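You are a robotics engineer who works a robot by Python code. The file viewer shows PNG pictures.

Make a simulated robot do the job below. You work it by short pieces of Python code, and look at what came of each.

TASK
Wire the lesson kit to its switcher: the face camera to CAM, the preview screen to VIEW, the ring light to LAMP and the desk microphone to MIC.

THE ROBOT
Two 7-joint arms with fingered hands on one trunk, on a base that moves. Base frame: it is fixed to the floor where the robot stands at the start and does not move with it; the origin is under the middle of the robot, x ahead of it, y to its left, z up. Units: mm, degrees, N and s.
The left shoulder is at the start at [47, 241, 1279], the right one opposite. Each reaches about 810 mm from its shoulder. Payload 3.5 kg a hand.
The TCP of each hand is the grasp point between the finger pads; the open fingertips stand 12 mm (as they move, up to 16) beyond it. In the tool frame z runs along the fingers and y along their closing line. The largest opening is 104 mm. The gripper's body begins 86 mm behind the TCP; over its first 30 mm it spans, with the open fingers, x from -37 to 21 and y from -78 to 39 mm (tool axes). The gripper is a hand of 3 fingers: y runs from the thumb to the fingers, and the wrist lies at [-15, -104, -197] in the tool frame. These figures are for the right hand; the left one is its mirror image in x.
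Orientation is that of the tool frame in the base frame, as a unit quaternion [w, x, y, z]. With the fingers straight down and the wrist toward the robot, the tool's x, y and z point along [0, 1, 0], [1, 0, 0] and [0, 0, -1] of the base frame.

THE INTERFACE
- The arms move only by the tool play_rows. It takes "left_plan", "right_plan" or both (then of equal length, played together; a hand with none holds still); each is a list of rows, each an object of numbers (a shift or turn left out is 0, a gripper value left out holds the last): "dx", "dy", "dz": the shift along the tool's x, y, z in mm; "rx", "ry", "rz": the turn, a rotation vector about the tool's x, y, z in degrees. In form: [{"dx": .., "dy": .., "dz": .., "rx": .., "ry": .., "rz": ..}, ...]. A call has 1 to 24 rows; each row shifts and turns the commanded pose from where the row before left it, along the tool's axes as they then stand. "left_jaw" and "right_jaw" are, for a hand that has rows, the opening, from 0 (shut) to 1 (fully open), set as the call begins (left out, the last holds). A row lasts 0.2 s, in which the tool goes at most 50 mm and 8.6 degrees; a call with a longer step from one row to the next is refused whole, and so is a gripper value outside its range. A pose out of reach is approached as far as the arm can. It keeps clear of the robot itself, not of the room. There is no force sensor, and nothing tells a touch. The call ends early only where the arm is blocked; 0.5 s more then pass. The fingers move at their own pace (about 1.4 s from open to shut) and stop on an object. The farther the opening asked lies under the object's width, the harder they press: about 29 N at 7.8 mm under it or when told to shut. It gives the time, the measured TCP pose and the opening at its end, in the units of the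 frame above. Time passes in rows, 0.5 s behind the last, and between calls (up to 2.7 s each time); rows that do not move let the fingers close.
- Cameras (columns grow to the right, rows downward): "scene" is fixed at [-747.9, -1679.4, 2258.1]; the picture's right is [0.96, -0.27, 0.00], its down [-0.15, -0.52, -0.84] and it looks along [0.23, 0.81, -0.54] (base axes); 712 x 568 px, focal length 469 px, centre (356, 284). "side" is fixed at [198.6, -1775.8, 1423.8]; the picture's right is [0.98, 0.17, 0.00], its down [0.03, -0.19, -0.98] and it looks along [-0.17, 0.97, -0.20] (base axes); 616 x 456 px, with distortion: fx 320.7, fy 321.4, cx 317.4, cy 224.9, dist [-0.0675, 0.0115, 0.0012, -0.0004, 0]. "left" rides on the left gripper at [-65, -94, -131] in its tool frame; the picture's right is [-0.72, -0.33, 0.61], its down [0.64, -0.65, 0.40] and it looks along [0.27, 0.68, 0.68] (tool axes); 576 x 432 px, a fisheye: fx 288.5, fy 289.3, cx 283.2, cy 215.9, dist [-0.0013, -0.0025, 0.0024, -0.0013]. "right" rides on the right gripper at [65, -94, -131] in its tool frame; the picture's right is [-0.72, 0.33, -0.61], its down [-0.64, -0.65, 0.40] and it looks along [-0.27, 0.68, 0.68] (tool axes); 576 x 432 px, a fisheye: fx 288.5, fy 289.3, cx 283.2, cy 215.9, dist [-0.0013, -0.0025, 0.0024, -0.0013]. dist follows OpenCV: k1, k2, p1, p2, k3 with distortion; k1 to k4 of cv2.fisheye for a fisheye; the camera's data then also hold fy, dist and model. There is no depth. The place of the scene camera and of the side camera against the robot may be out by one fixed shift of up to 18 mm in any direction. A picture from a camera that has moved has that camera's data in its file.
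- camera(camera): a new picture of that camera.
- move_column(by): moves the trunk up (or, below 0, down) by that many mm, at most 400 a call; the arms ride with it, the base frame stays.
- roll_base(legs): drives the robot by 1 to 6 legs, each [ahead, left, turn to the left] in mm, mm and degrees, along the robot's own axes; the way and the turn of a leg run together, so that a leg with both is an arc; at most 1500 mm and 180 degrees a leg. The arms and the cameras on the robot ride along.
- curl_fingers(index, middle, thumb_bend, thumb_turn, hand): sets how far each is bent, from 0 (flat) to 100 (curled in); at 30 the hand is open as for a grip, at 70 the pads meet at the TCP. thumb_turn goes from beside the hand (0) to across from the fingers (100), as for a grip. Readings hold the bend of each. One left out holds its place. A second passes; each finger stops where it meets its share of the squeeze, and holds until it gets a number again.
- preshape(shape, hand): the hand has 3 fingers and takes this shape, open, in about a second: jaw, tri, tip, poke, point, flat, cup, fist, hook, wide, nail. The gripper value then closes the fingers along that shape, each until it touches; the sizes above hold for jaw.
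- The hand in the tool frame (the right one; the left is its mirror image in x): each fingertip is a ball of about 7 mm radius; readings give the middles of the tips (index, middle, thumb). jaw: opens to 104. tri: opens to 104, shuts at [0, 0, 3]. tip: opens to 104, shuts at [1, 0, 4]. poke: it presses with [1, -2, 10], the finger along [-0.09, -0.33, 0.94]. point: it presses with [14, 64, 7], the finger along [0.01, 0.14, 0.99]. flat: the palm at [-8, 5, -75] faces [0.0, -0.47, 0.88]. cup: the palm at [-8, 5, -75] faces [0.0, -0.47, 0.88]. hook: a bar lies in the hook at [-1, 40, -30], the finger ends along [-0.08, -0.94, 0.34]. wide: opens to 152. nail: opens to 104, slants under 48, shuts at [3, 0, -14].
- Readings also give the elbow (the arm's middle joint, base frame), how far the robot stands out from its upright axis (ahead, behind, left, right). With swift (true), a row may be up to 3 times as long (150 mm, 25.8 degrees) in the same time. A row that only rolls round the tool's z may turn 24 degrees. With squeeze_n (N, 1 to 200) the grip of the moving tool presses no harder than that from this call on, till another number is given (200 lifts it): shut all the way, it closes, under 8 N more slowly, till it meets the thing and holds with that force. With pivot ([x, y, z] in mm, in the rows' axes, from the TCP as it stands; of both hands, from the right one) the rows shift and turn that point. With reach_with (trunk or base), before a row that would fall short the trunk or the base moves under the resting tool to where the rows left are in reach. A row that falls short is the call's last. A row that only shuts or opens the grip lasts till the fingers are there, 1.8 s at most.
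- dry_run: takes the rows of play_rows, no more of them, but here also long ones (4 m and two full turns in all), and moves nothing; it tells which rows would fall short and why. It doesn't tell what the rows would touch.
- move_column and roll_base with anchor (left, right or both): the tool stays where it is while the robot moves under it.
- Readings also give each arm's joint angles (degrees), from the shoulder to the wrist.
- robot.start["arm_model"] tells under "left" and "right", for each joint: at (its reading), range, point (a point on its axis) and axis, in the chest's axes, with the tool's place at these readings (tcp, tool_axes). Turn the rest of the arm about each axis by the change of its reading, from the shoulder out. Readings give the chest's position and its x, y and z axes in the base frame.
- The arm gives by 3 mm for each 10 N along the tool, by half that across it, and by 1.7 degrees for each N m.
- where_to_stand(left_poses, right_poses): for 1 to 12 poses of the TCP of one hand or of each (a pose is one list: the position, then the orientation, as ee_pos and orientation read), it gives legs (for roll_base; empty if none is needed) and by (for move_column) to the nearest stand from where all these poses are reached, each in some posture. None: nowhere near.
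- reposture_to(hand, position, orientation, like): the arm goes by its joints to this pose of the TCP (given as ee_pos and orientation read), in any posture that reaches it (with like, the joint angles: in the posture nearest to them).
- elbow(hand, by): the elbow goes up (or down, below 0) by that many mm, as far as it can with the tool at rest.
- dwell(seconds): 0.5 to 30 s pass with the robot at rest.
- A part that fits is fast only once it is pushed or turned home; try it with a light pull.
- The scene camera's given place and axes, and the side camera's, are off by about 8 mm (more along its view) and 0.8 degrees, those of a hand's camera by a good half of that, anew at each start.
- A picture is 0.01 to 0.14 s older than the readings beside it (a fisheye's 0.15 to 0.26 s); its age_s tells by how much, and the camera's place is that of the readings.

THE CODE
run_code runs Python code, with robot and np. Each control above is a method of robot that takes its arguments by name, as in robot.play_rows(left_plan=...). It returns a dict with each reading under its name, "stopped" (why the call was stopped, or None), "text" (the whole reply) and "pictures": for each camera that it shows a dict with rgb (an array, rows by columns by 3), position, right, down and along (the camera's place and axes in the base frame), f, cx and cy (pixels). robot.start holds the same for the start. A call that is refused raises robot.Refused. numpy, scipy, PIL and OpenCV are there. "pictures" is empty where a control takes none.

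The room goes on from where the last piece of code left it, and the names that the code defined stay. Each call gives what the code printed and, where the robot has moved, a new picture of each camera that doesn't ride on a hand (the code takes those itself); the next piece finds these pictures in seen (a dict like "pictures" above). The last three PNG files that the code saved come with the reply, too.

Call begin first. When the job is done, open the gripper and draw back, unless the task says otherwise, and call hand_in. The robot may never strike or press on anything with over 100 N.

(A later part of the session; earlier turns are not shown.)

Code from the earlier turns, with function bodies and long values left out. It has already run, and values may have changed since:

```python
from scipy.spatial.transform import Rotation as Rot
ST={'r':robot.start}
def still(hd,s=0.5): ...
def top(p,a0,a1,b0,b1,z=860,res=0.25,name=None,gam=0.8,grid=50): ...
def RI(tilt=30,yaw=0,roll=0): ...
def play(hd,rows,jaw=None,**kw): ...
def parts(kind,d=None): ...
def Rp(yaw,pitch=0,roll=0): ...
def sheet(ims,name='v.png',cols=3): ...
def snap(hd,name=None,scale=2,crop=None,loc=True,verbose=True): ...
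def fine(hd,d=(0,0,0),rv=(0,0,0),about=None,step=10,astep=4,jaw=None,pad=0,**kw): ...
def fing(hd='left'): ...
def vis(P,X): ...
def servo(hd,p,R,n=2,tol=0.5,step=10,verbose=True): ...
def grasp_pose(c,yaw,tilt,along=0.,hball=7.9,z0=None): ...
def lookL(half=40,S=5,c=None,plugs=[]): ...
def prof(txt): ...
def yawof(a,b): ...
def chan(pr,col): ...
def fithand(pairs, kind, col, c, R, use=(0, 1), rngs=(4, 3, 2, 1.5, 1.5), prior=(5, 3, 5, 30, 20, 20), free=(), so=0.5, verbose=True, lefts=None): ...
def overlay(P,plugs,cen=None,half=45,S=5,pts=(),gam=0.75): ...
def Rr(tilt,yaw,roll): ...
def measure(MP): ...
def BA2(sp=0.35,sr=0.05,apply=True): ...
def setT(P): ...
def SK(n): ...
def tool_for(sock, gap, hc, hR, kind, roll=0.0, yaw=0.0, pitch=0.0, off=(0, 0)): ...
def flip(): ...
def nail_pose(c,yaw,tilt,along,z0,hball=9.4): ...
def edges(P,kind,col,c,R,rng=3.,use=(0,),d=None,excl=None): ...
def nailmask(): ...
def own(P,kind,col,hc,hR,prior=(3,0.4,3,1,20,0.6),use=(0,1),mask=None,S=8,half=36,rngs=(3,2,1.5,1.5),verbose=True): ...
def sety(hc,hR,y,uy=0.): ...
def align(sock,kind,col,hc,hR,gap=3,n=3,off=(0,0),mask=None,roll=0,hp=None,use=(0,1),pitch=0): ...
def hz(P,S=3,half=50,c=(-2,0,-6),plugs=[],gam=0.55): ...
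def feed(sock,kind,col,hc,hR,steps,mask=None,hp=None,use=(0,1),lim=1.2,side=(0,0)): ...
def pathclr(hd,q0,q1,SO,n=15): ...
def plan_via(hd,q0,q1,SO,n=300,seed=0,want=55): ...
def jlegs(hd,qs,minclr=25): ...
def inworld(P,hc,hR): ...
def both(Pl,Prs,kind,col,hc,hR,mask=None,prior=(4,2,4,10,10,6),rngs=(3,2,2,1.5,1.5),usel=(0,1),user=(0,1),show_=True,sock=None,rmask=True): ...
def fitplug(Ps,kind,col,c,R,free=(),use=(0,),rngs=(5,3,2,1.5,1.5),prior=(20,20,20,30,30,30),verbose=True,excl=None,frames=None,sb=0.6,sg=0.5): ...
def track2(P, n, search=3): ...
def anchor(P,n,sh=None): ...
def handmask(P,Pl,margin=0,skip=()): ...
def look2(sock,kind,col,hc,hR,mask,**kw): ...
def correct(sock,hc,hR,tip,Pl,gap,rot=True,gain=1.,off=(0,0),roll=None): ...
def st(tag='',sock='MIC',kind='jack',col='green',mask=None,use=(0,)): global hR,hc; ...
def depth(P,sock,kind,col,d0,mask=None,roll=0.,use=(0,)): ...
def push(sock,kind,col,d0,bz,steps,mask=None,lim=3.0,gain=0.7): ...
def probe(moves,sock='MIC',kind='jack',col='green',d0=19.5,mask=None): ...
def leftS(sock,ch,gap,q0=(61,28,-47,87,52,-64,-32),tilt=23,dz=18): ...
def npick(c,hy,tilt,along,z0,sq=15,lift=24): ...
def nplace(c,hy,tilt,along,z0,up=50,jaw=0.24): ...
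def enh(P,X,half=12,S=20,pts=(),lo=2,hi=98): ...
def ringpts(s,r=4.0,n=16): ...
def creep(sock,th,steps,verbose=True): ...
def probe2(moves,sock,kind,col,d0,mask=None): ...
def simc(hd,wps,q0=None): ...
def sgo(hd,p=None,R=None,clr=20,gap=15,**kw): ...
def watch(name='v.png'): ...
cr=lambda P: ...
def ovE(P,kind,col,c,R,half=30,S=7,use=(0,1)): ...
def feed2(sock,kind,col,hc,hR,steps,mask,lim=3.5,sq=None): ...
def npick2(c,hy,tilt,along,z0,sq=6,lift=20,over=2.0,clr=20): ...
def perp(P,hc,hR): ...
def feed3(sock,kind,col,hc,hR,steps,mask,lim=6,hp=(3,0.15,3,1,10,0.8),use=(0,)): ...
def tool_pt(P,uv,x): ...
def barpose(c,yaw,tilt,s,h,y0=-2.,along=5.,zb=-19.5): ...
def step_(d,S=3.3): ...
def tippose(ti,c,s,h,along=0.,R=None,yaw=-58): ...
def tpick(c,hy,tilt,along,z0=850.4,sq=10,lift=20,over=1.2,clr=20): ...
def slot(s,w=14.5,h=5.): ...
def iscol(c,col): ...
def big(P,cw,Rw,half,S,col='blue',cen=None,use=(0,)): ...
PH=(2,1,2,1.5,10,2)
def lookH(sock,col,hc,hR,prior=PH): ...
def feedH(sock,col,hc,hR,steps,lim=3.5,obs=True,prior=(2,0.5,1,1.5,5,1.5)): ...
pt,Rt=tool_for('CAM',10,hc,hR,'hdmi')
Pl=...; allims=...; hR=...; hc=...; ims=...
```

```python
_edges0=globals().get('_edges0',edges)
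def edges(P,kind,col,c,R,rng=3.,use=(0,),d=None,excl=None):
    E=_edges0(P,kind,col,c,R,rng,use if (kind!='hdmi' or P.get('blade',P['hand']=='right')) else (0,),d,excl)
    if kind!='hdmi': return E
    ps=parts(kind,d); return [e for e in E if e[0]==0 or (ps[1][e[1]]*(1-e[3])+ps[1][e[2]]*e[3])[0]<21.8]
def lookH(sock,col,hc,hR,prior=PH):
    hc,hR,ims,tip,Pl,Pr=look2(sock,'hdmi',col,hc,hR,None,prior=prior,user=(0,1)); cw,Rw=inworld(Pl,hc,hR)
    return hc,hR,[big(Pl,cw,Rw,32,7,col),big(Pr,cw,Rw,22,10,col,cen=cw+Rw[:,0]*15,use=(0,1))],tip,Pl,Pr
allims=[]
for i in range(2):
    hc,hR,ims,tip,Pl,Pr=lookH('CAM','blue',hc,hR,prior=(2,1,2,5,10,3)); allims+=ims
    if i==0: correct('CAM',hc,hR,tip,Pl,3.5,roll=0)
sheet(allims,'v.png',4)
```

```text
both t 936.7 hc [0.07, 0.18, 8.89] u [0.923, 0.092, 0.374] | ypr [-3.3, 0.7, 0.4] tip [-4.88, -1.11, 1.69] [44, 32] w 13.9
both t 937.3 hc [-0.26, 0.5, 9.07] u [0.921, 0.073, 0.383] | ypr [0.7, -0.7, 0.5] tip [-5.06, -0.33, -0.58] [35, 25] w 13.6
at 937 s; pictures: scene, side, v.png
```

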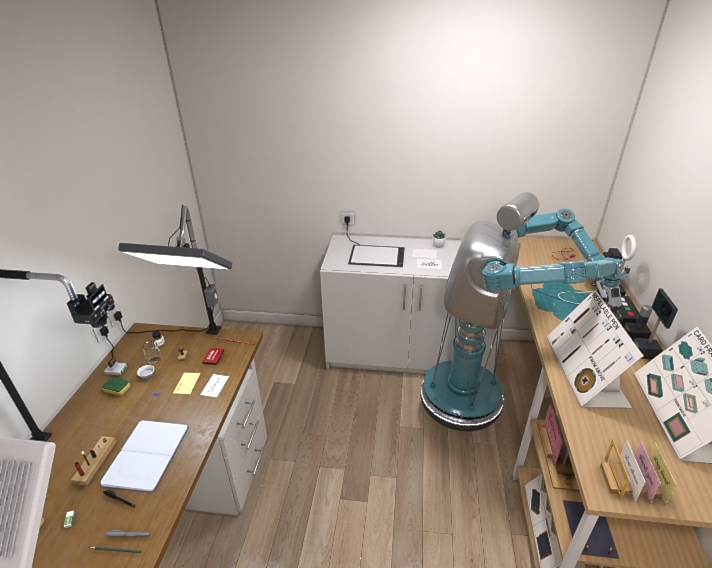

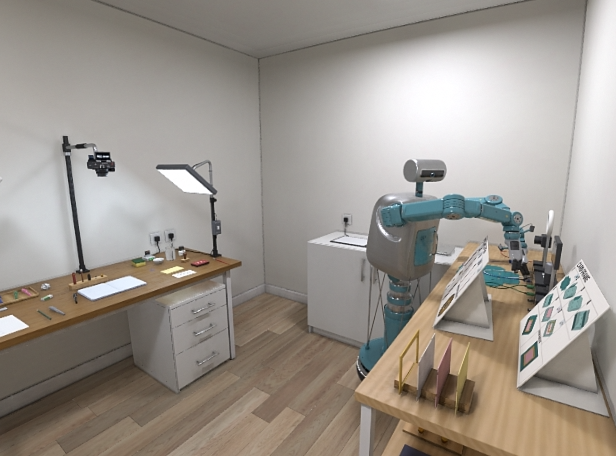

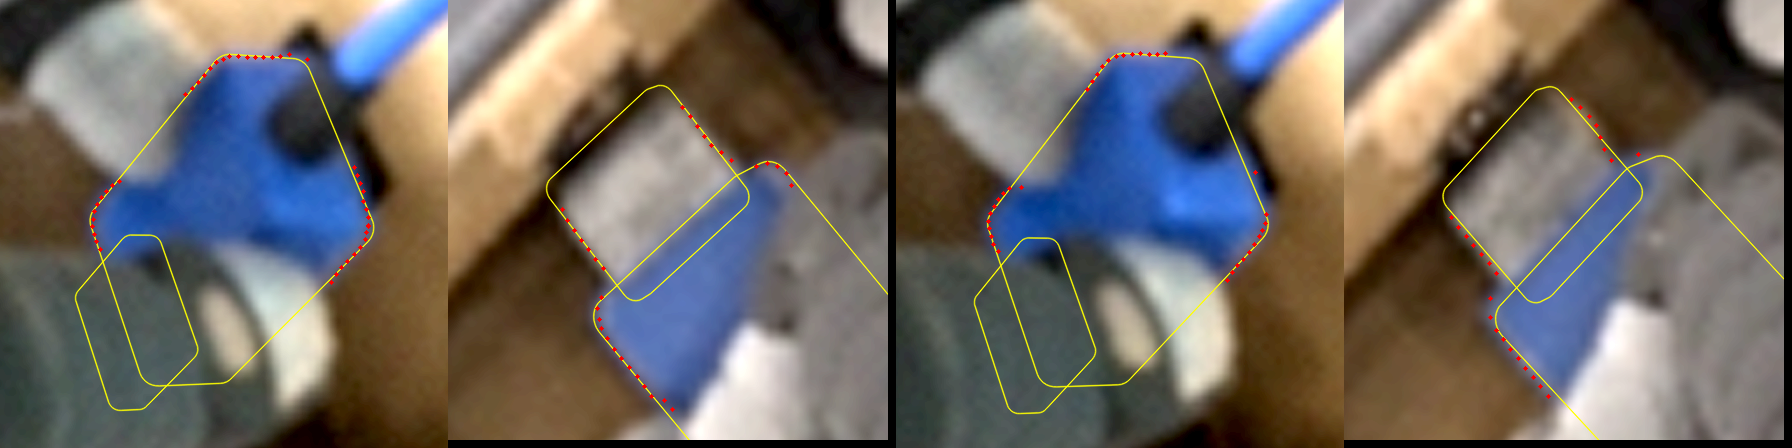

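```python
def approachH(sock,col,hc,hR,gaps,gain=0.7,prior=(1.5,0.5,1,1.5,5,2),off=(0,0)):
    allims=[]; hc,hR,ims,tip,Pl,Pr=lookH(sock,col,hc,hR,prior)
    for g in gaps:
        e=tip-SK(sock); res=fine('left',[-g-e[0],gain*(off[0]-e[1]),gain*(off[1]-e[2])],step=1.5,pad=1)
        hc,hR,ims,tip,Pl,Pr=lookH(sock,col,hc,hR,prior); allims+=ims
    return hc,hR,allims,tip,Pl,Pr
hc,hR,ims,tip,Pl,Pr=approachH('CAM','blue',hc,hR,[3,1.5])
sheet(ims,'v.png',4)
```

```text
both t 937.3 hc [-0.31, 0.5, 9.04] u [0.921, 0.072, 0.382] | ypr [0.8, -0.6, 0.6] tip [-5.12, -0.3, -0.53] [38, 24] w 13.6
both t 938.0 hc [-0.65, 0.57, 9.05] u [0.92, 0.071, 0.387] | ypr [0.8, -0.8, -0.0] tip [-2.59, 0.21, -1.08] [44, 23] w 13.6
both t 938.5 hc [-0.8, 0.44, 8.82] u [0.919, 0.074, 0.388] | ypr [0.7, -0.9, -0.7] tip [-1.75, 0.47, -0.14] [47, 24] w 13.6
at 939 s; pictures: scene, side, v.png
```

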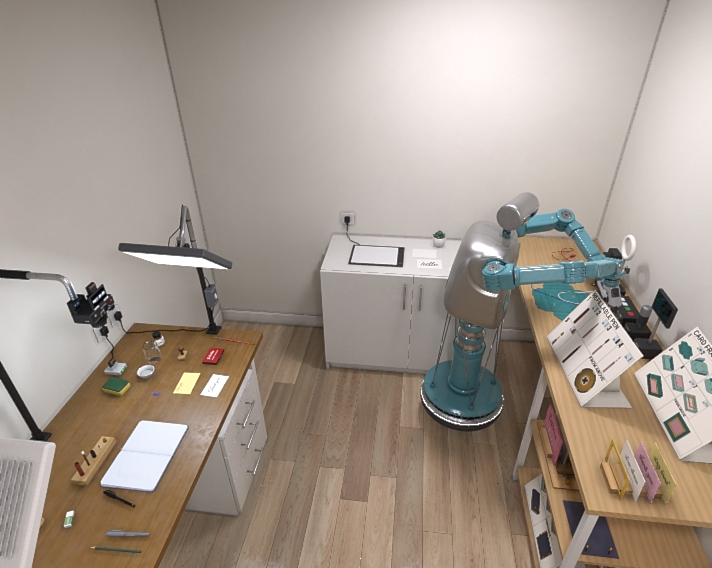

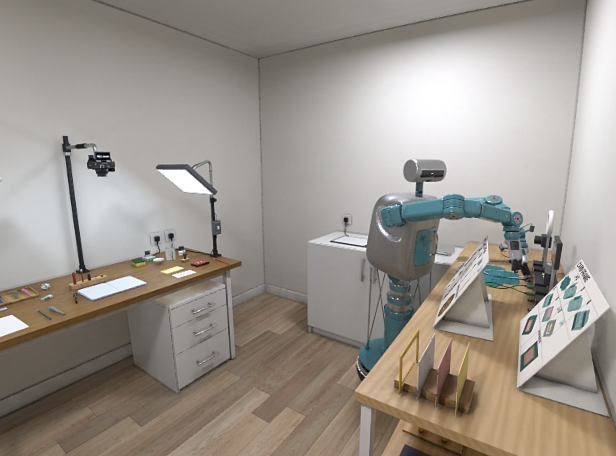

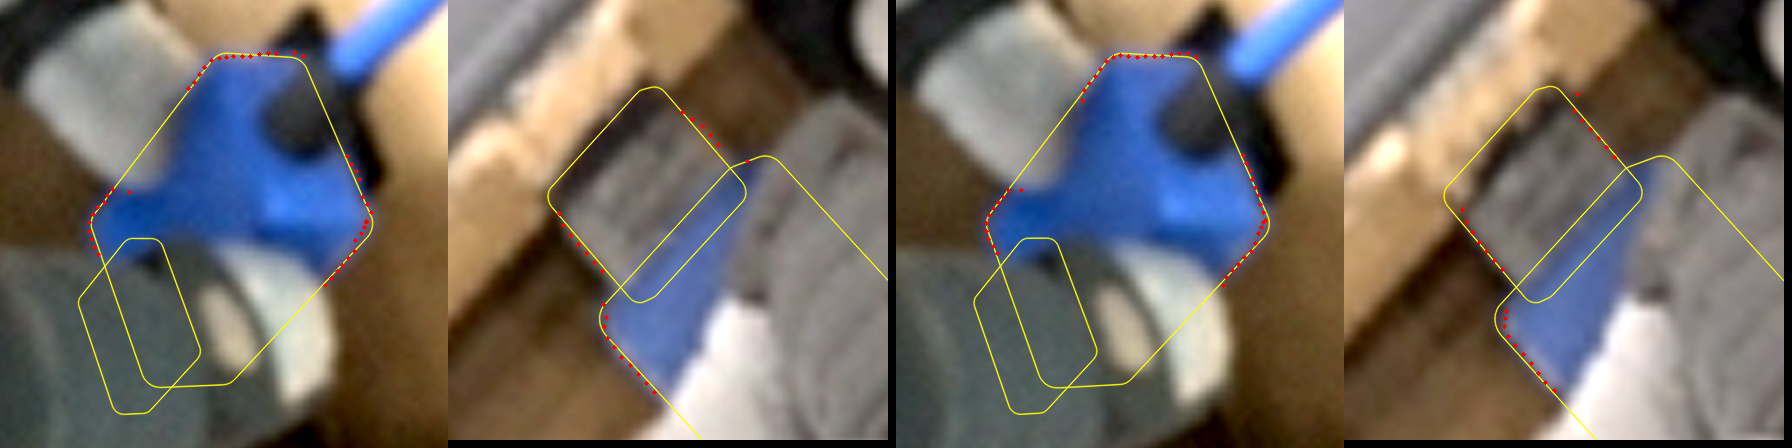

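```python
hc,hR,ims,Pl,Pr=feedH('CAM','blue',hc,hR,[(1.5,-0.3,0),1.5,1.5,1.5,1.5],lim=2.5)
sheet(ims,'v.png',6)
```

```text
both t 939.2 hc [-0.76, 0.53, 8.91] u [0.921, 0.07, 0.382] | ypr [1.0, -0.6, -0.0] tip [-0.24, -0.16, 0.28] [45, 9] w 13.6
     [1.5, -0.3, 0] cmd 1.5 lag 0.1 slip -0.1 tcp [949.8, 165.2, 888.9] [-1.7, 7.9, 0.3]
both t 940.1 hc [-0.74, 0.67, 8.85] u [0.945, 0.064, 0.321] | ypr [1.3, 3.1, 0.2] tip [1.39, -0.18, 1.04] [44, 8] w 13.6
     [1.5, 0, 0] cmd 3.0 lag -0.1 slip -0.1 tcp [951.5, 165.1, 888.1] [-1.7, 7.9, -0.6]
both t 941.0 hc [-1.23, 0.77, 9.0] u [0.926, 0.072, 0.371] | ypr [0.8, 0.0, 1.8] tip [2.61, 0.39, 0.3] [48, 7] w 12.6
     [1.5, 0, 0] cmd 4.5 lag -0.2 slip 0.3 tcp [953.1, 166.0, 888.9] [-1.1, 8.3, -0.1]
both t 941.5 hc [-0.84, 0.81, 9.07] u [0.931, 0.056, 0.36] | ypr [1.6, 0.6, 1.9] tip [2.84, 0.71, 0.83] [42, 7] w 12.5
     [1.5, 0, 0] cmd 6.0 lag 1.4 slip -0.1 tcp [953.0, 166.0, 889.1] [-1.3, 8.3, -0.3]
both t 942.2 hc [-1.91, 0.46, 8.62] u [0.932, 0.044, 0.36] | ypr [2.4, 0.6, 1.8] tip [3.17, 0.49, 1.1] [43, 5] w 12.6
     [1.5, 0, 0] cmd 7.5 lag 1.4 slip 1.1 tcp [954.5, 165.2, 889.4] [-0.8, 8.3, -2.0]
resistance
at 942 s; pictures: scene, side, v.png
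```

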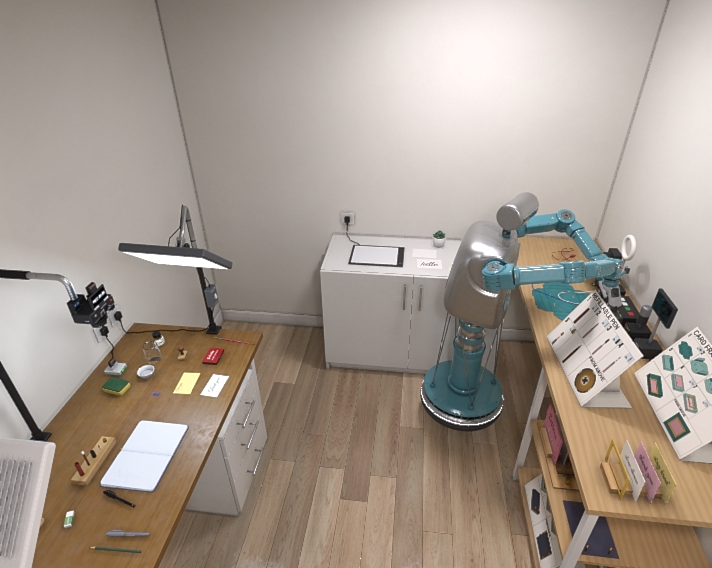

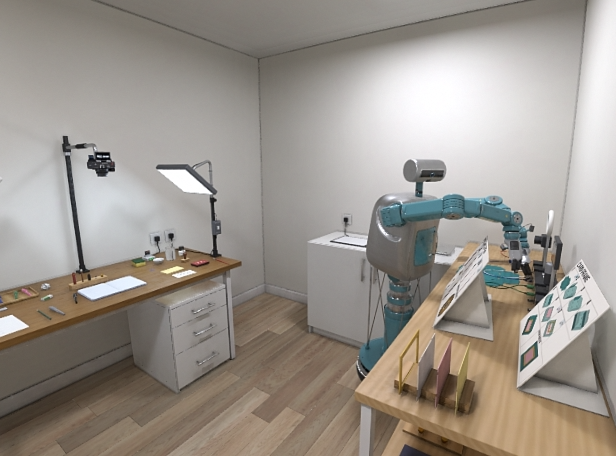

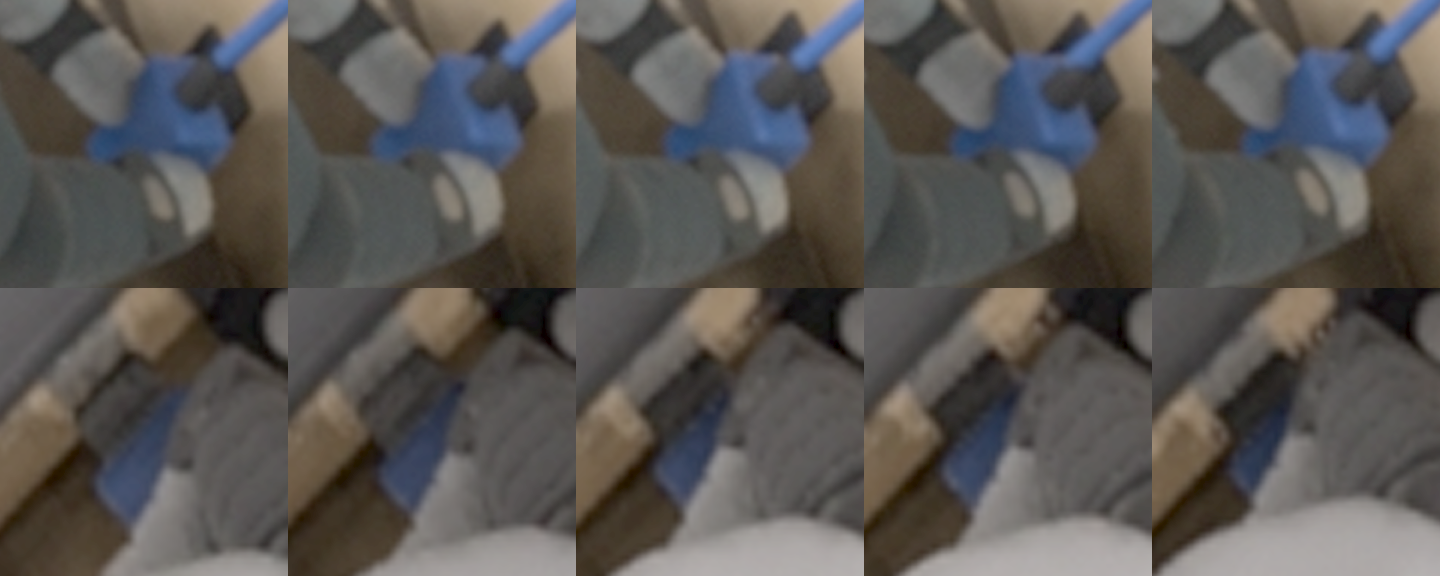

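```python
im0=top(Pr,930,1000,120,210,z=915,res=0.2,grid=10)
hc,hR,ims,Pl,Pr=feedH('CAM','blue',hc,hR,[(1,0.4,-0.3,22),1.2,1.2,1.2],lim=3.5)
sheet(ims+[im0],'v.png',6)
```

```text
both t 942.7 hc [-2.16, 0.24, 8.27] u [0.934, 0.043, 0.356] | ypr [2.4, 0.9, 1.8] tip [3.03, 0.55, 1.12] [42, 6] w 12.5
     [1, 0.4, -0.3, 22] cmd 1 lag 0.7 slip 0.4 tcp [954.7, 165.1, 889.0] [-3.3, 8.3, -1.5]
both t 943.3 hc [-3.06, 0.5, 8.18] u [0.931, 0.049, 0.362] | ypr [2.2, 0.5, 2.1] tip [3.09, 1.01, 1.08] [46, 4] w 11.8
     [1.2, 0, 0] cmd 2.2 lag 1.1 slip 1.2 tcp [955.6, 166.0, 889.4] [-3.3, 8.3, -1.5]
both t 943.8 hc [-3.04, 0.59, 8.23] u [0.932, 0.053, 0.36] | ypr [1.9, 0.5, 2.1] tip [3.34, 0.75, 1.13] [44, 3] w 11.8
     [1.2, 0, 0] cmd 3.4 lag 2.0 slip 1.2 tcp [955.8, 165.9, 889.5] [-3.3, 8.3, -1.5]
both t 944.3 hc [-3.56, 0.57, 8.04] u [0.929, 0.042, 0.369] | ypr [2.4, -0.1, 2.3] tip [3.8, 0.79, 0.84] [44, 1] w 11.8
     [1.2, 0, 0] cmd 4.6 lag 2.2 slip 1.7 tcp [956.9, 165.8, 889.5] [-3.3, 8.3, -2.7]
resistance
at 944 s; pictures: scene, side
```

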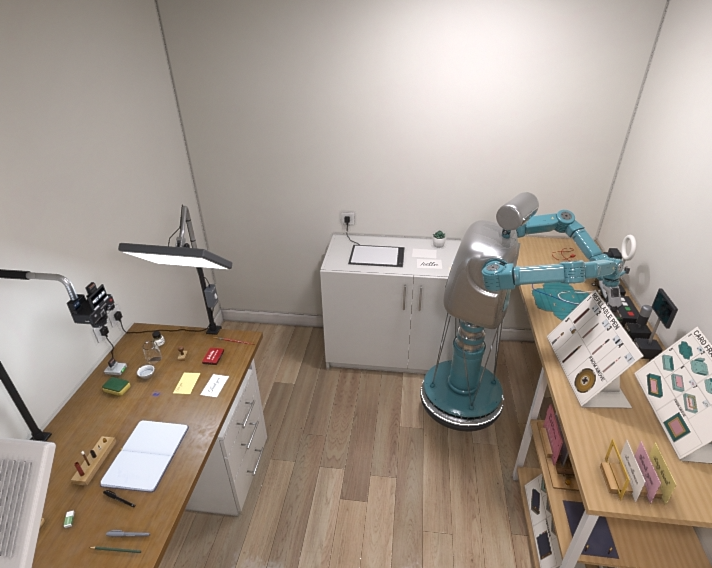

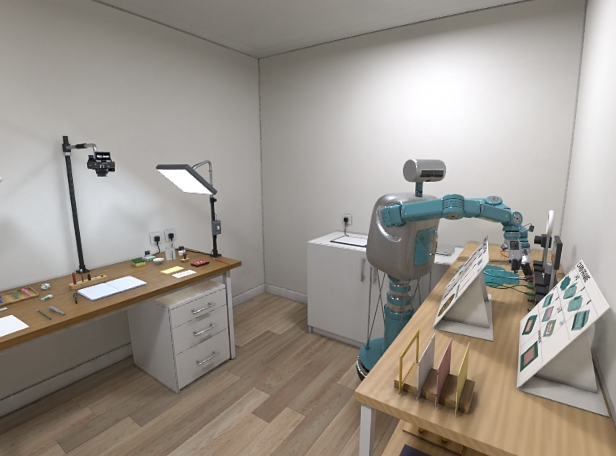

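```python
sheet([ims[0],ims[-1]],'v.png',2)
sheet([top(Pr,930,1000,120,210,z=912,res=0.15,grid=10),enh(Pr,SK('CAM')-[10,5,0],half=35,S=8),enh(Pl,Pl['T'][0]+Pl['T'][1]@[0,5,-10],half=70,S=4)],'w.png',3)
```

```text
at 944 s; pictures: v.png, w.png
```

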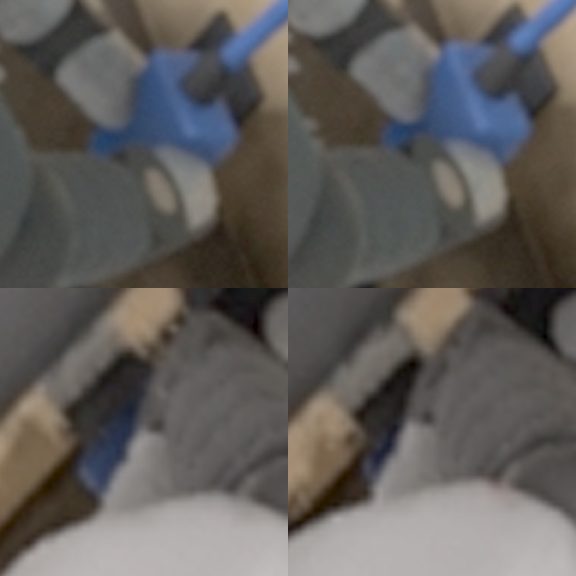

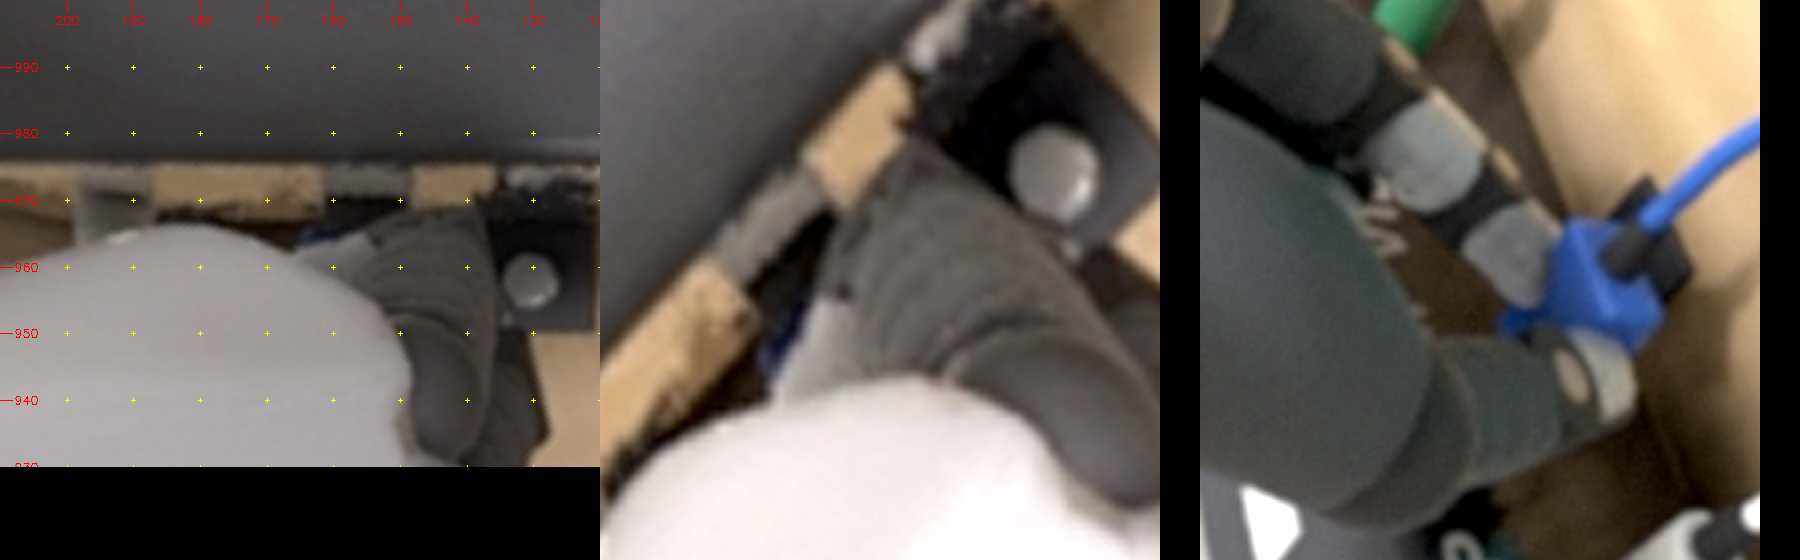

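```python
hc,hR,ims,Pl,_=feedH('CAM','blue',hc,hR,[(0.8,0.7,0),(1,0.4,0),1,1],lim=4.5,obs=False); print(perp(Pl,hc,hR))
sheet(ims,'v.png',4)
```

```text
own hc [-4.06, 0.58, 7.86] ypr [2.5, 0.8, 2.3] tip [3.53, 0.66, 1.2] w 11.8
     [0.8, 0.7, 0] cmd 0.8 lag 0.5 slip 0.5 tcp [957.1, 165.6, 889.5] [-3.3, 8.3, -2.7]
own hc [-4.1, 0.57, 7.89] ypr [2.8, 0.5, 2.8] tip [4.07, 0.58, 1.27] w 11.8
     [1, 0.4, 0] cmd 1.8 lag 1.0 slip 0.6 tcp [957.7, 165.4, 889.7] [-2.9, 8.3, -2.7]
own hc [-4.35, 0.57, 7.88] ypr [3.6, -0.9, 2.4] tip [4.34, 0.79, 0.83] w 11.8
     [1, 0, 0] cmd 2.8 lag 1.4 slip 0.8 tcp [958.2, 165.4, 889.9] [-2.9, 8.3, -2.7]
own hc [-4.82, 0.57, 7.69] ypr [4.0, -1.6, 2.4] tip [4.18, 0.97, 1.12] w 11.9
     [1, 0, 0] cmd 3.8 lag 2.1 slip 1.3 tcp [958.6, 165.4, 890.5] [-2.9, 8.3, -2.7]
(-0.2, 4.6)
at 946 s; pictures: scene, side, v.png
```

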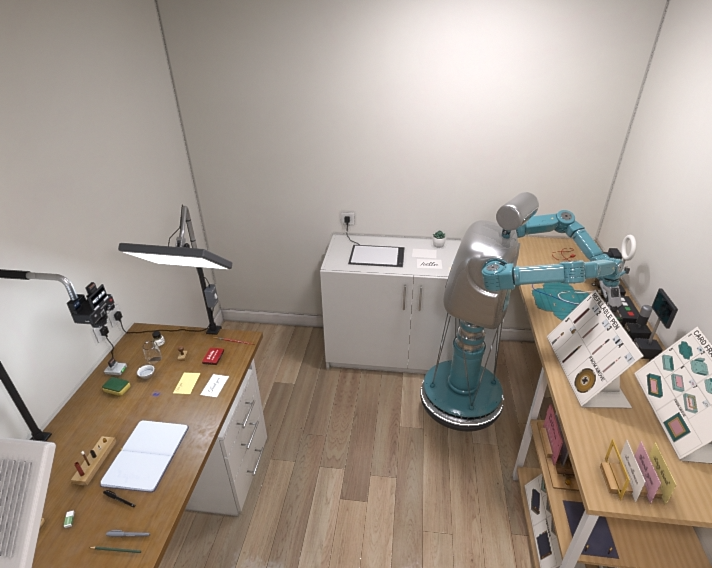

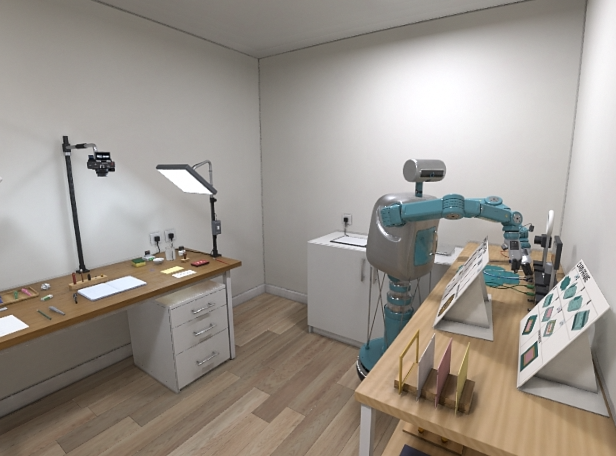

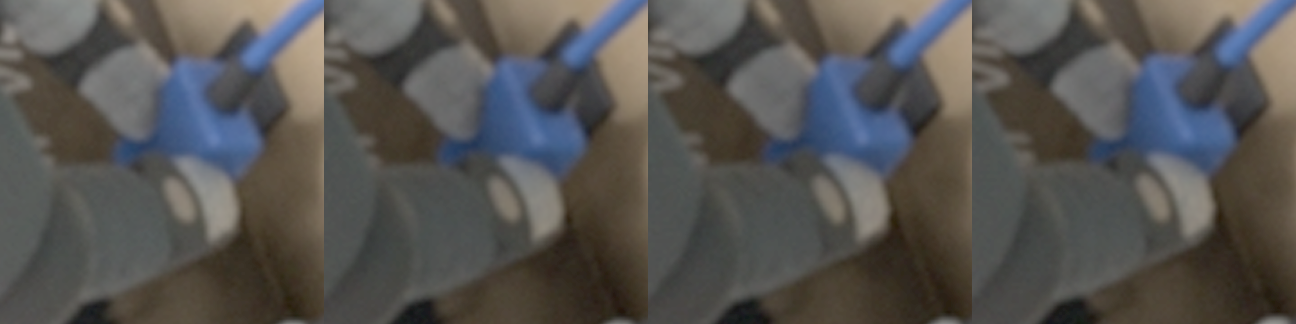

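```python
hc,hR,ims,Pl,_=feedH('CAM','blue',hc,hR,[(0,1.2,-0.4),(0,1.2,-0.4),(0,1.0,0),(0.5,0.8,0)],lim=4.5,obs=False); print(perp(Pl,hc,hR))
sheet(ims,'v.png',4)
```

```text
own hc [-4.72, 0.56, 7.88] ypr [4.3, -1.8, 2.1] tip [4.63, 1.26, 0.32] w 11.9
     [0, 1.2, -0.4] cmd 0 lag -0.3 slip -0.2 tcp [958.9, 165.6, 889.9] [-2.9, 8.3, -2.7]
own hc [-4.9, 0.58, 7.21] ypr [3.6, -0.6, 2.1] tip [4.75, 1.5, 1.36] w 12.0
     [0, 1.2, -0.4] cmd 0 lag -0.8 slip 0.3 tcp [959.4, 166.2, 889.9] [-2.9, 8.3, -3.0]
own hc [-4.72, 0.58, 7.25] ypr [2.7, 0.4, 2.4] tip [5.09, 1.44, 1.4] w 12.0
     [0, 1.0, 0] cmd 0 lag -0.9 slip 0.1 tcp [959.5, 166.4, 889.5] [-2.9, 8.3, -3.0]
own hc [-5.03, 0.56, 7.62] ypr [2.8, -4.6, 2.7] tip [4.74, 1.93, -0.67] w 12.0
     [0.5, 0.8, 0] cmd 0.5 lag -0.3 slip 0.2 tcp [959.4, 166.9, 890.0] [-2.9, 8.3, -3.0]
(0.1, 5.0)
at 949 s; pictures: scene, side, v.png
```

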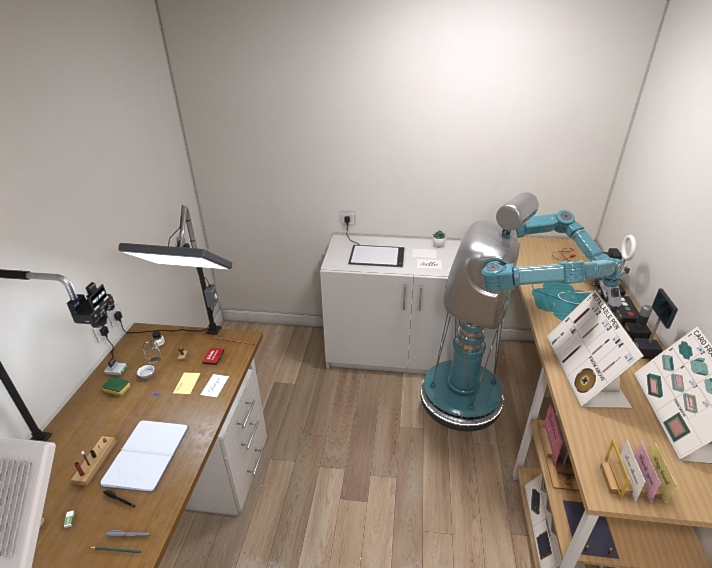

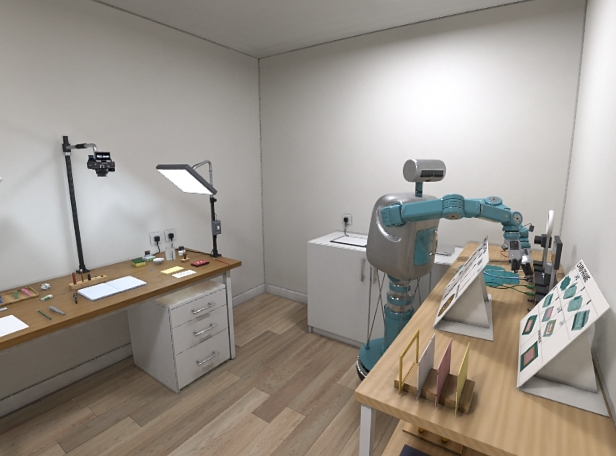

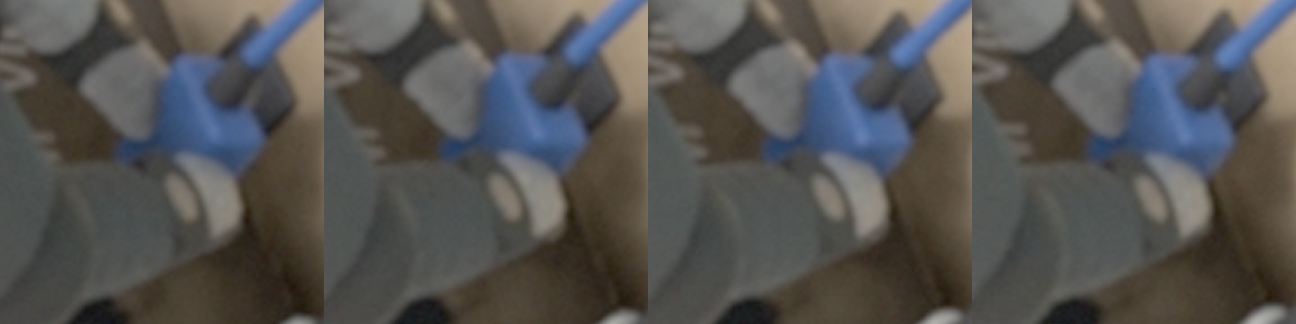

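```python
fine('left',[-4.5,-3.8,1],step=2,pad=1); P1=snap('left',verbose=False); print(P1['T'][0].round(1))
play('left',[{}],jaw=0.27); still('left'); fine('left',[-25,0,22],step=8,pad=1)
Pl=snap('left',verbose=False); Pr=snap('right',verbose=False); anchor(Pr,'CAM',np.zeros(2)); Pl['ex']=None; Pr['ex']=handmask(Pr,Pl)
def insock(Ps,sock,col,d0,prior=(3,0.7,0.7,2,3,3)):
    c,R,_=fitplug(Ps,'hdmi',col,SK(sock)+[d0-23.75,0,0],Rp(0,0,0),prior=prior,use=(0,),rngs=(4,3,2,1.5)); print('tip',(c+R[:,0]*23.75-SK(sock)).round(2).tolist(),'gap to face',round(SK(sock)[0]-c[0]-13.75,2)); return c,R
c,R=insock([Pl,Pr],'CAM','blue',4.5)
sheet([big(Pl,c,R,40,7),big(Pr,c,R,35,8,cen=c+[8,0,0])],'v.png',2)
```

```text
[958.1 166.9 889.5]
hdmi blue c [957.75, 165.73, 880.54] ypr [0.7, -1.1, -0.7] n [44, 43] med px 0.07 sd [0.2, 0.07, 0.13, 1.4, 0.89, 0.53] {} bias [0.4, 0.2]
tip [5.0, 0.58, 0.27] gap to face 4.99
at 953 s; pictures: scene, side, v.png
```

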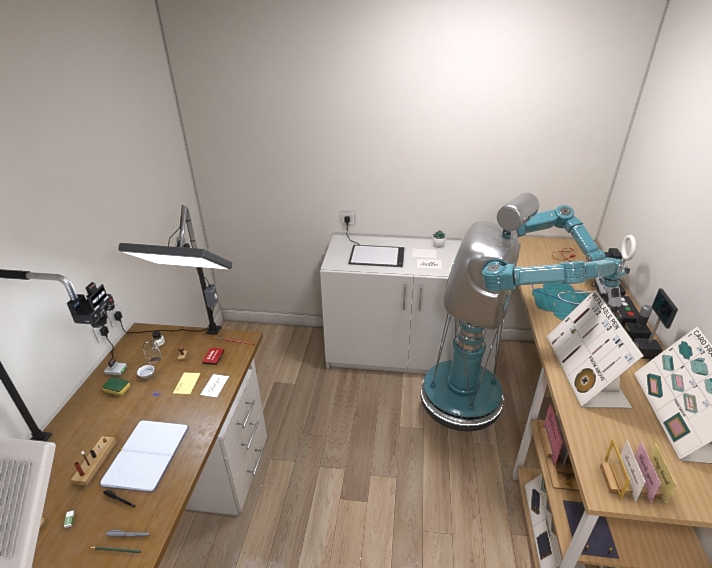

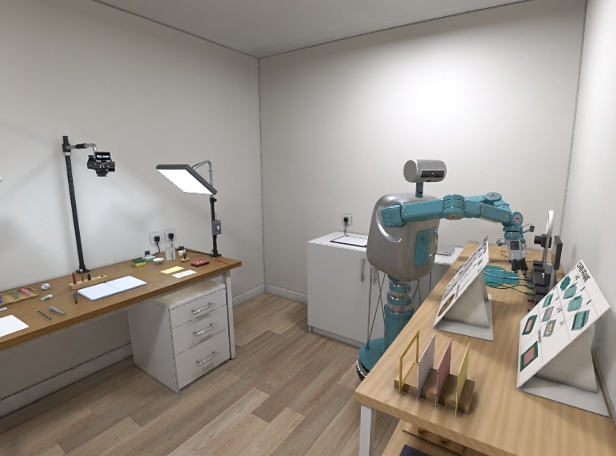

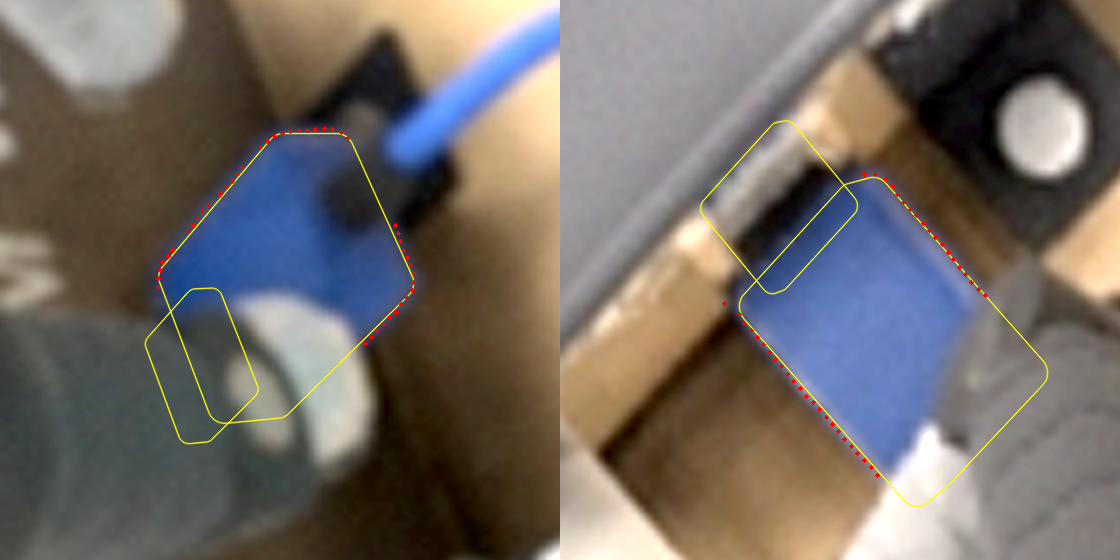

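```python
def regrip(c,tilt=25,along=-7.5,sq=25,dz=0.):
    p_,R_=grasp_pose(c,0,tilt,along=along,hball=dz,z0=c[2])
    sgo('left',p_+[-4,0,18],R_,step=10,astep=3,clr=12); servo('left',p_+[0,0,8],R_,n=1,verbose=False); P=servo('left',p_,R_,n=2,step=5)
    play('left',[{}],jaw=0.,squeeze_n=sq); still('left'); fing(); P=snap('left',verbose=False); T=P['T']
    return T[1].T@(c-T[0]),T[1].T@Rp(0,0,0),P
hc,hR,Pl=regrip(np.array([958.0,165.5,880.2])); print(hc.round(1))
hc,hR,im=own(Pl,'hdmi','blue',hc,hR,prior=(2,0.3,1,1.5,2,1.5),use=(0,),half=45,S=3.6); print(perp(Pl,hc,hR))
hc,hR,ims,Pl,_=feedH('CAM','blue',hc,hR,[(2,0.5,0),(2,0.8,0),(2,1,-0.3),(1.5,0.8,-0.3),(1.5,0.5,0)],lim=8,obs=False); print(perp(Pl,hc,hR))
sheet([im]+ims,'v.png',6)
```

```text
servo err [1.42, -0.33, -8.57] [0.03, -0.15, -0.29] 3
  servo err [-0.74, -1.04, 1.18] [0.08, -0.15, 0.22] 2
  servo err [0.13, 0.52, -0.54] [-0.03, 0.44, 0.28] 2
tip [66.0, 100.0, 63.0, 100.0] [[-0.9, 13.0, 3.2], [9.9, -4.0, -56.5], [0.1, -14.3, 1.8]] 16.0
[ 5.9 -0.7  7. ]
own 790 hc [6.84, -0.87, 7.93] u [0.915, 0.002, 0.404] | world ypr [-0.4, 1.6, -0.8] tip [982.98, 165.48, 880.45] n 26
(8.8, 2.0)
own hc [6.6, -0.87, 7.83] ypr [-0.4, 1.4, -1.1] tip [6.59, -0.05, 0.59] w 16.4
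     [2, 0.5, 0] cmd 2 lag 1.6 slip 0.3 tcp [950.0, 164.7, 884.0] [-0.9, 9.7, -1.3]
own hc [5.86, -0.87, 7.83] ypr [-0.0, 0.4, -1.8] tip [6.35, -0.06, 0.03] w 16.4
     [2, 0.8, 0] cmd 4 lag 3.2 slip 0.9 tcp [950.4, 164.5, 884.3] [-0.9, 9.7, -1.3]
own hc [5.84, -0.87, 7.58] ypr [0.0, 2.1, -2.4] tip [6.7, 0.24, 0.52] w 16.5
     [2, 1, -0.3] cmd 6 lag 4.7 slip 1.1 tcp [950.9, 164.9, 883.8] [-0.9, 9.7, -1.3]
own hc [5.43, -0.86, 7.12] ypr [0.2, 3.7, -2.6] tip [6.61, 0.37, 1.11] w 16.5
     [1.5, 0.8, -0.3] cmd 7.5 lag 5.7 slip 1.6 tcp [951.5, 165.0, 883.5] [-0.9, 9.7, -2.2]
own hc [5.1, -0.86, 7.07] ypr [0.3, 3.0, -3.0] tip [6.54, 0.98, 0.75] w 16.2
     [1.5, 0.5, 0] cmd 9.0 lag 7.0 slip 1.9 tcp [951.7, 165.5, 883.5] [-0.9, 9.7, -2.2]
resistance
(8.0, 2.1)
at 962 s; pictures: scene, side, v.png
```

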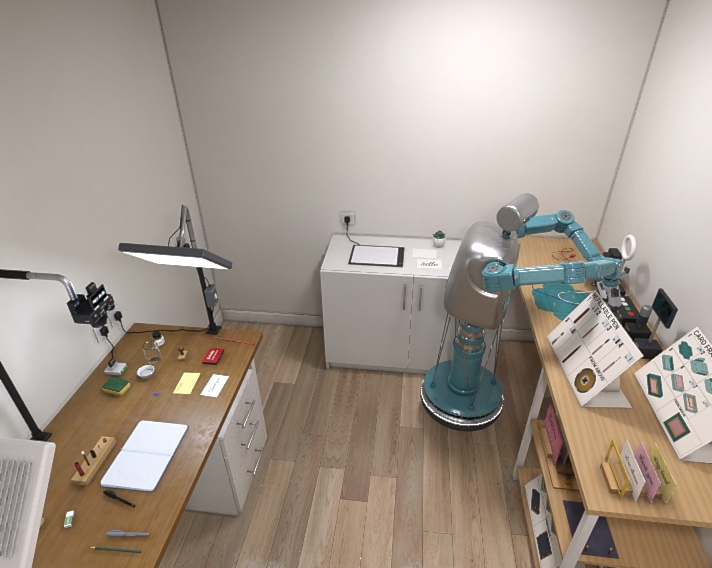

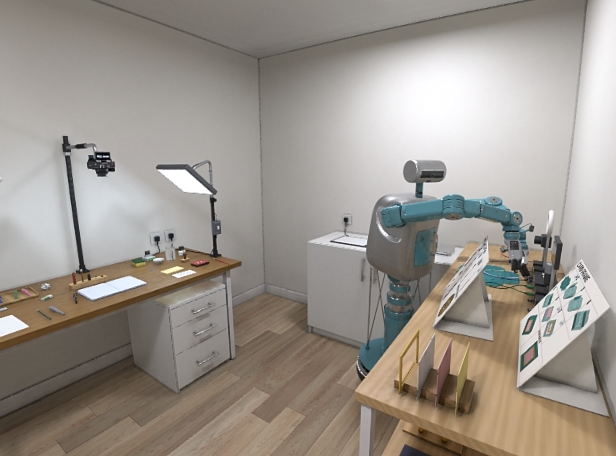

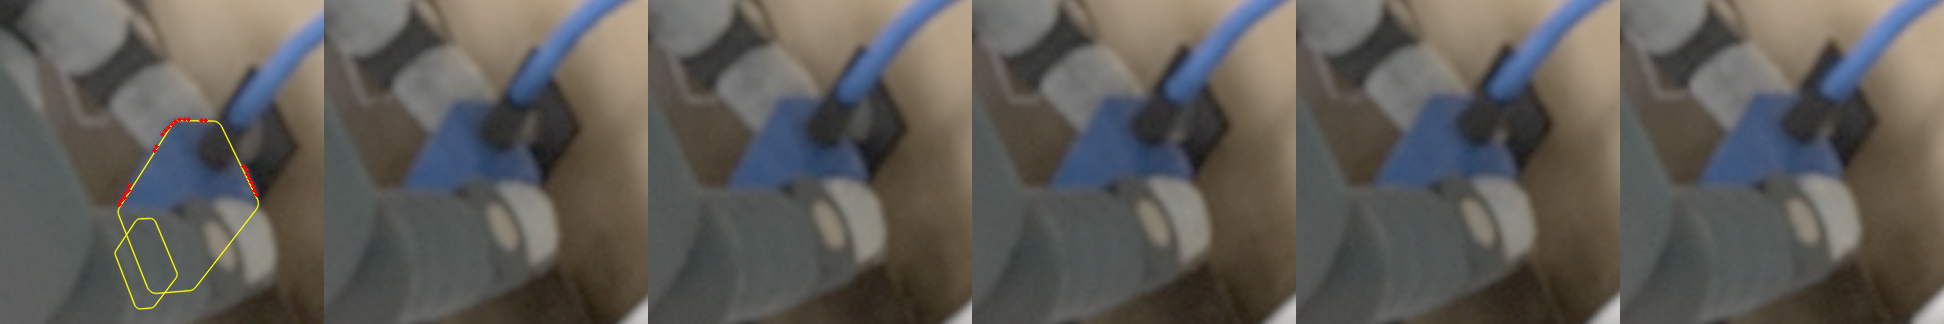

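```python
Pr=snap('right',verbose=False); anchor(Pr,'CAM',np.zeros(2))
pts=[SK('CAM')+[-g,y,5.25] for g in (0,2,4,6) for y in (-10,-5,0,5,10)]
sheet([enh(Pr,SK('CAM')-[8,0,0],half=22,S=16,pts=pts),(255*(top(Pr,940,990,145,190,z=885,res=0.07,grid=5)/255.)**0.7).astype(np.uint8)],'v.png',2)
```

```text
at 962 s; pictures: v.png
```

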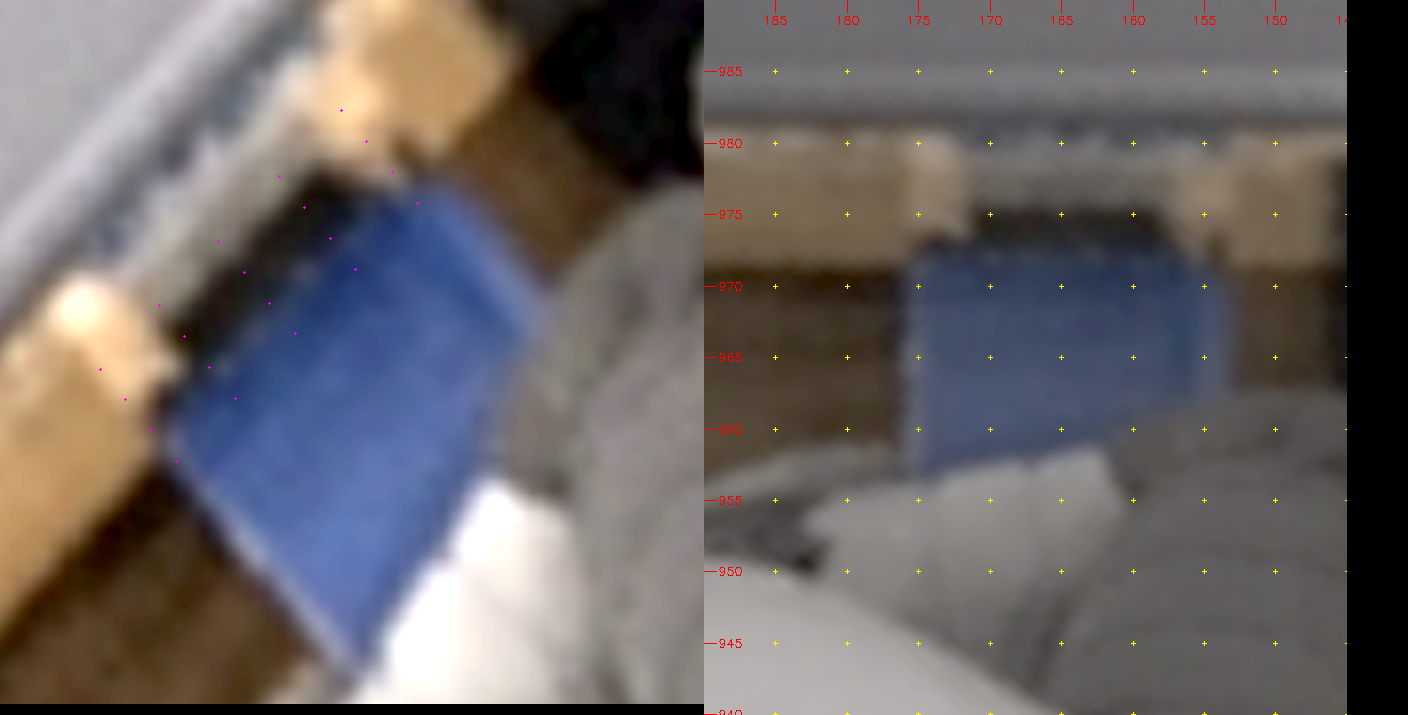

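```python
def defl(P,R0): return np.degrees(Rot.from_matrix(P['T'][1]@R0.T).as_rotvec()).round(2).tolist()
print('rot',defl(Pl,RI(25,0)))
ims=[]
for s in [(1.5,0.6,0.3),(1.5,0.6,0.3),(1.5,0.5,0.2)]:
    hc,hR,im,Pl,_=feedH('CAM','blue',hc,hR,[s],lim=8,obs=False); print(perp(Pl,hc,hR),'rot',defl(Pl,RI(25,0)))
    Pr=snap('right',verbose=False); anchor(Pr,'CAM',np.zeros(2)); ims.append((255*(top(Pr,950,985,148,183,z=885,res=0.08,grid=5)/255.)**0.7).astype(np.uint8))
    if perp(Pl,hc,hR)[0]<4: break
sheet(ims,'v.png',4)
```

```text
rot [-0.03, -0.08, -0.63]
own hc [5.12, -0.82, 6.07] ypr [0.2, 3.2, -2.7] tip [8.97, 1.55, 1.94] w 16.5
     [1.5, 0.6, 0.3] cmd 1.5 lag -1.3 slip 0.4 tcp [954.5, 166.2, 883.8] [-0.9, 9.7, -1.0]
(7.0, 1.1) rot [-0.04, -0.11, -0.59]
own hc [4.98, -0.81, 5.93] ypr [0.1, 3.5, -2.7] tip [9.27, 1.52, 2.07] w 16.5
     [1.5, 0.6, 0.3] cmd 1.5 lag 1.0 slip 0.2 tcp [955.0, 166.2, 883.7] [-0.9, 9.7, -1.0]
(6.8, 1.1) rot [-0.09, -0.07, -0.64]
own hc [4.28, -0.77, 5.27] ypr [0.5, 3.9, -2.8] tip [8.83, 1.81, 2.77] w 16.5
     [1.5, 0.5, 0.2] cmd 1.5 lag 1.0 slip 0.9 tcp [955.5, 166.3, 883.9] [-1.1, 9.7, -1.0]
(5.7, -0.1) rot [-0.07, 0.03, -0.69]
at 964 s; pictures: scene, side, v.png
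```

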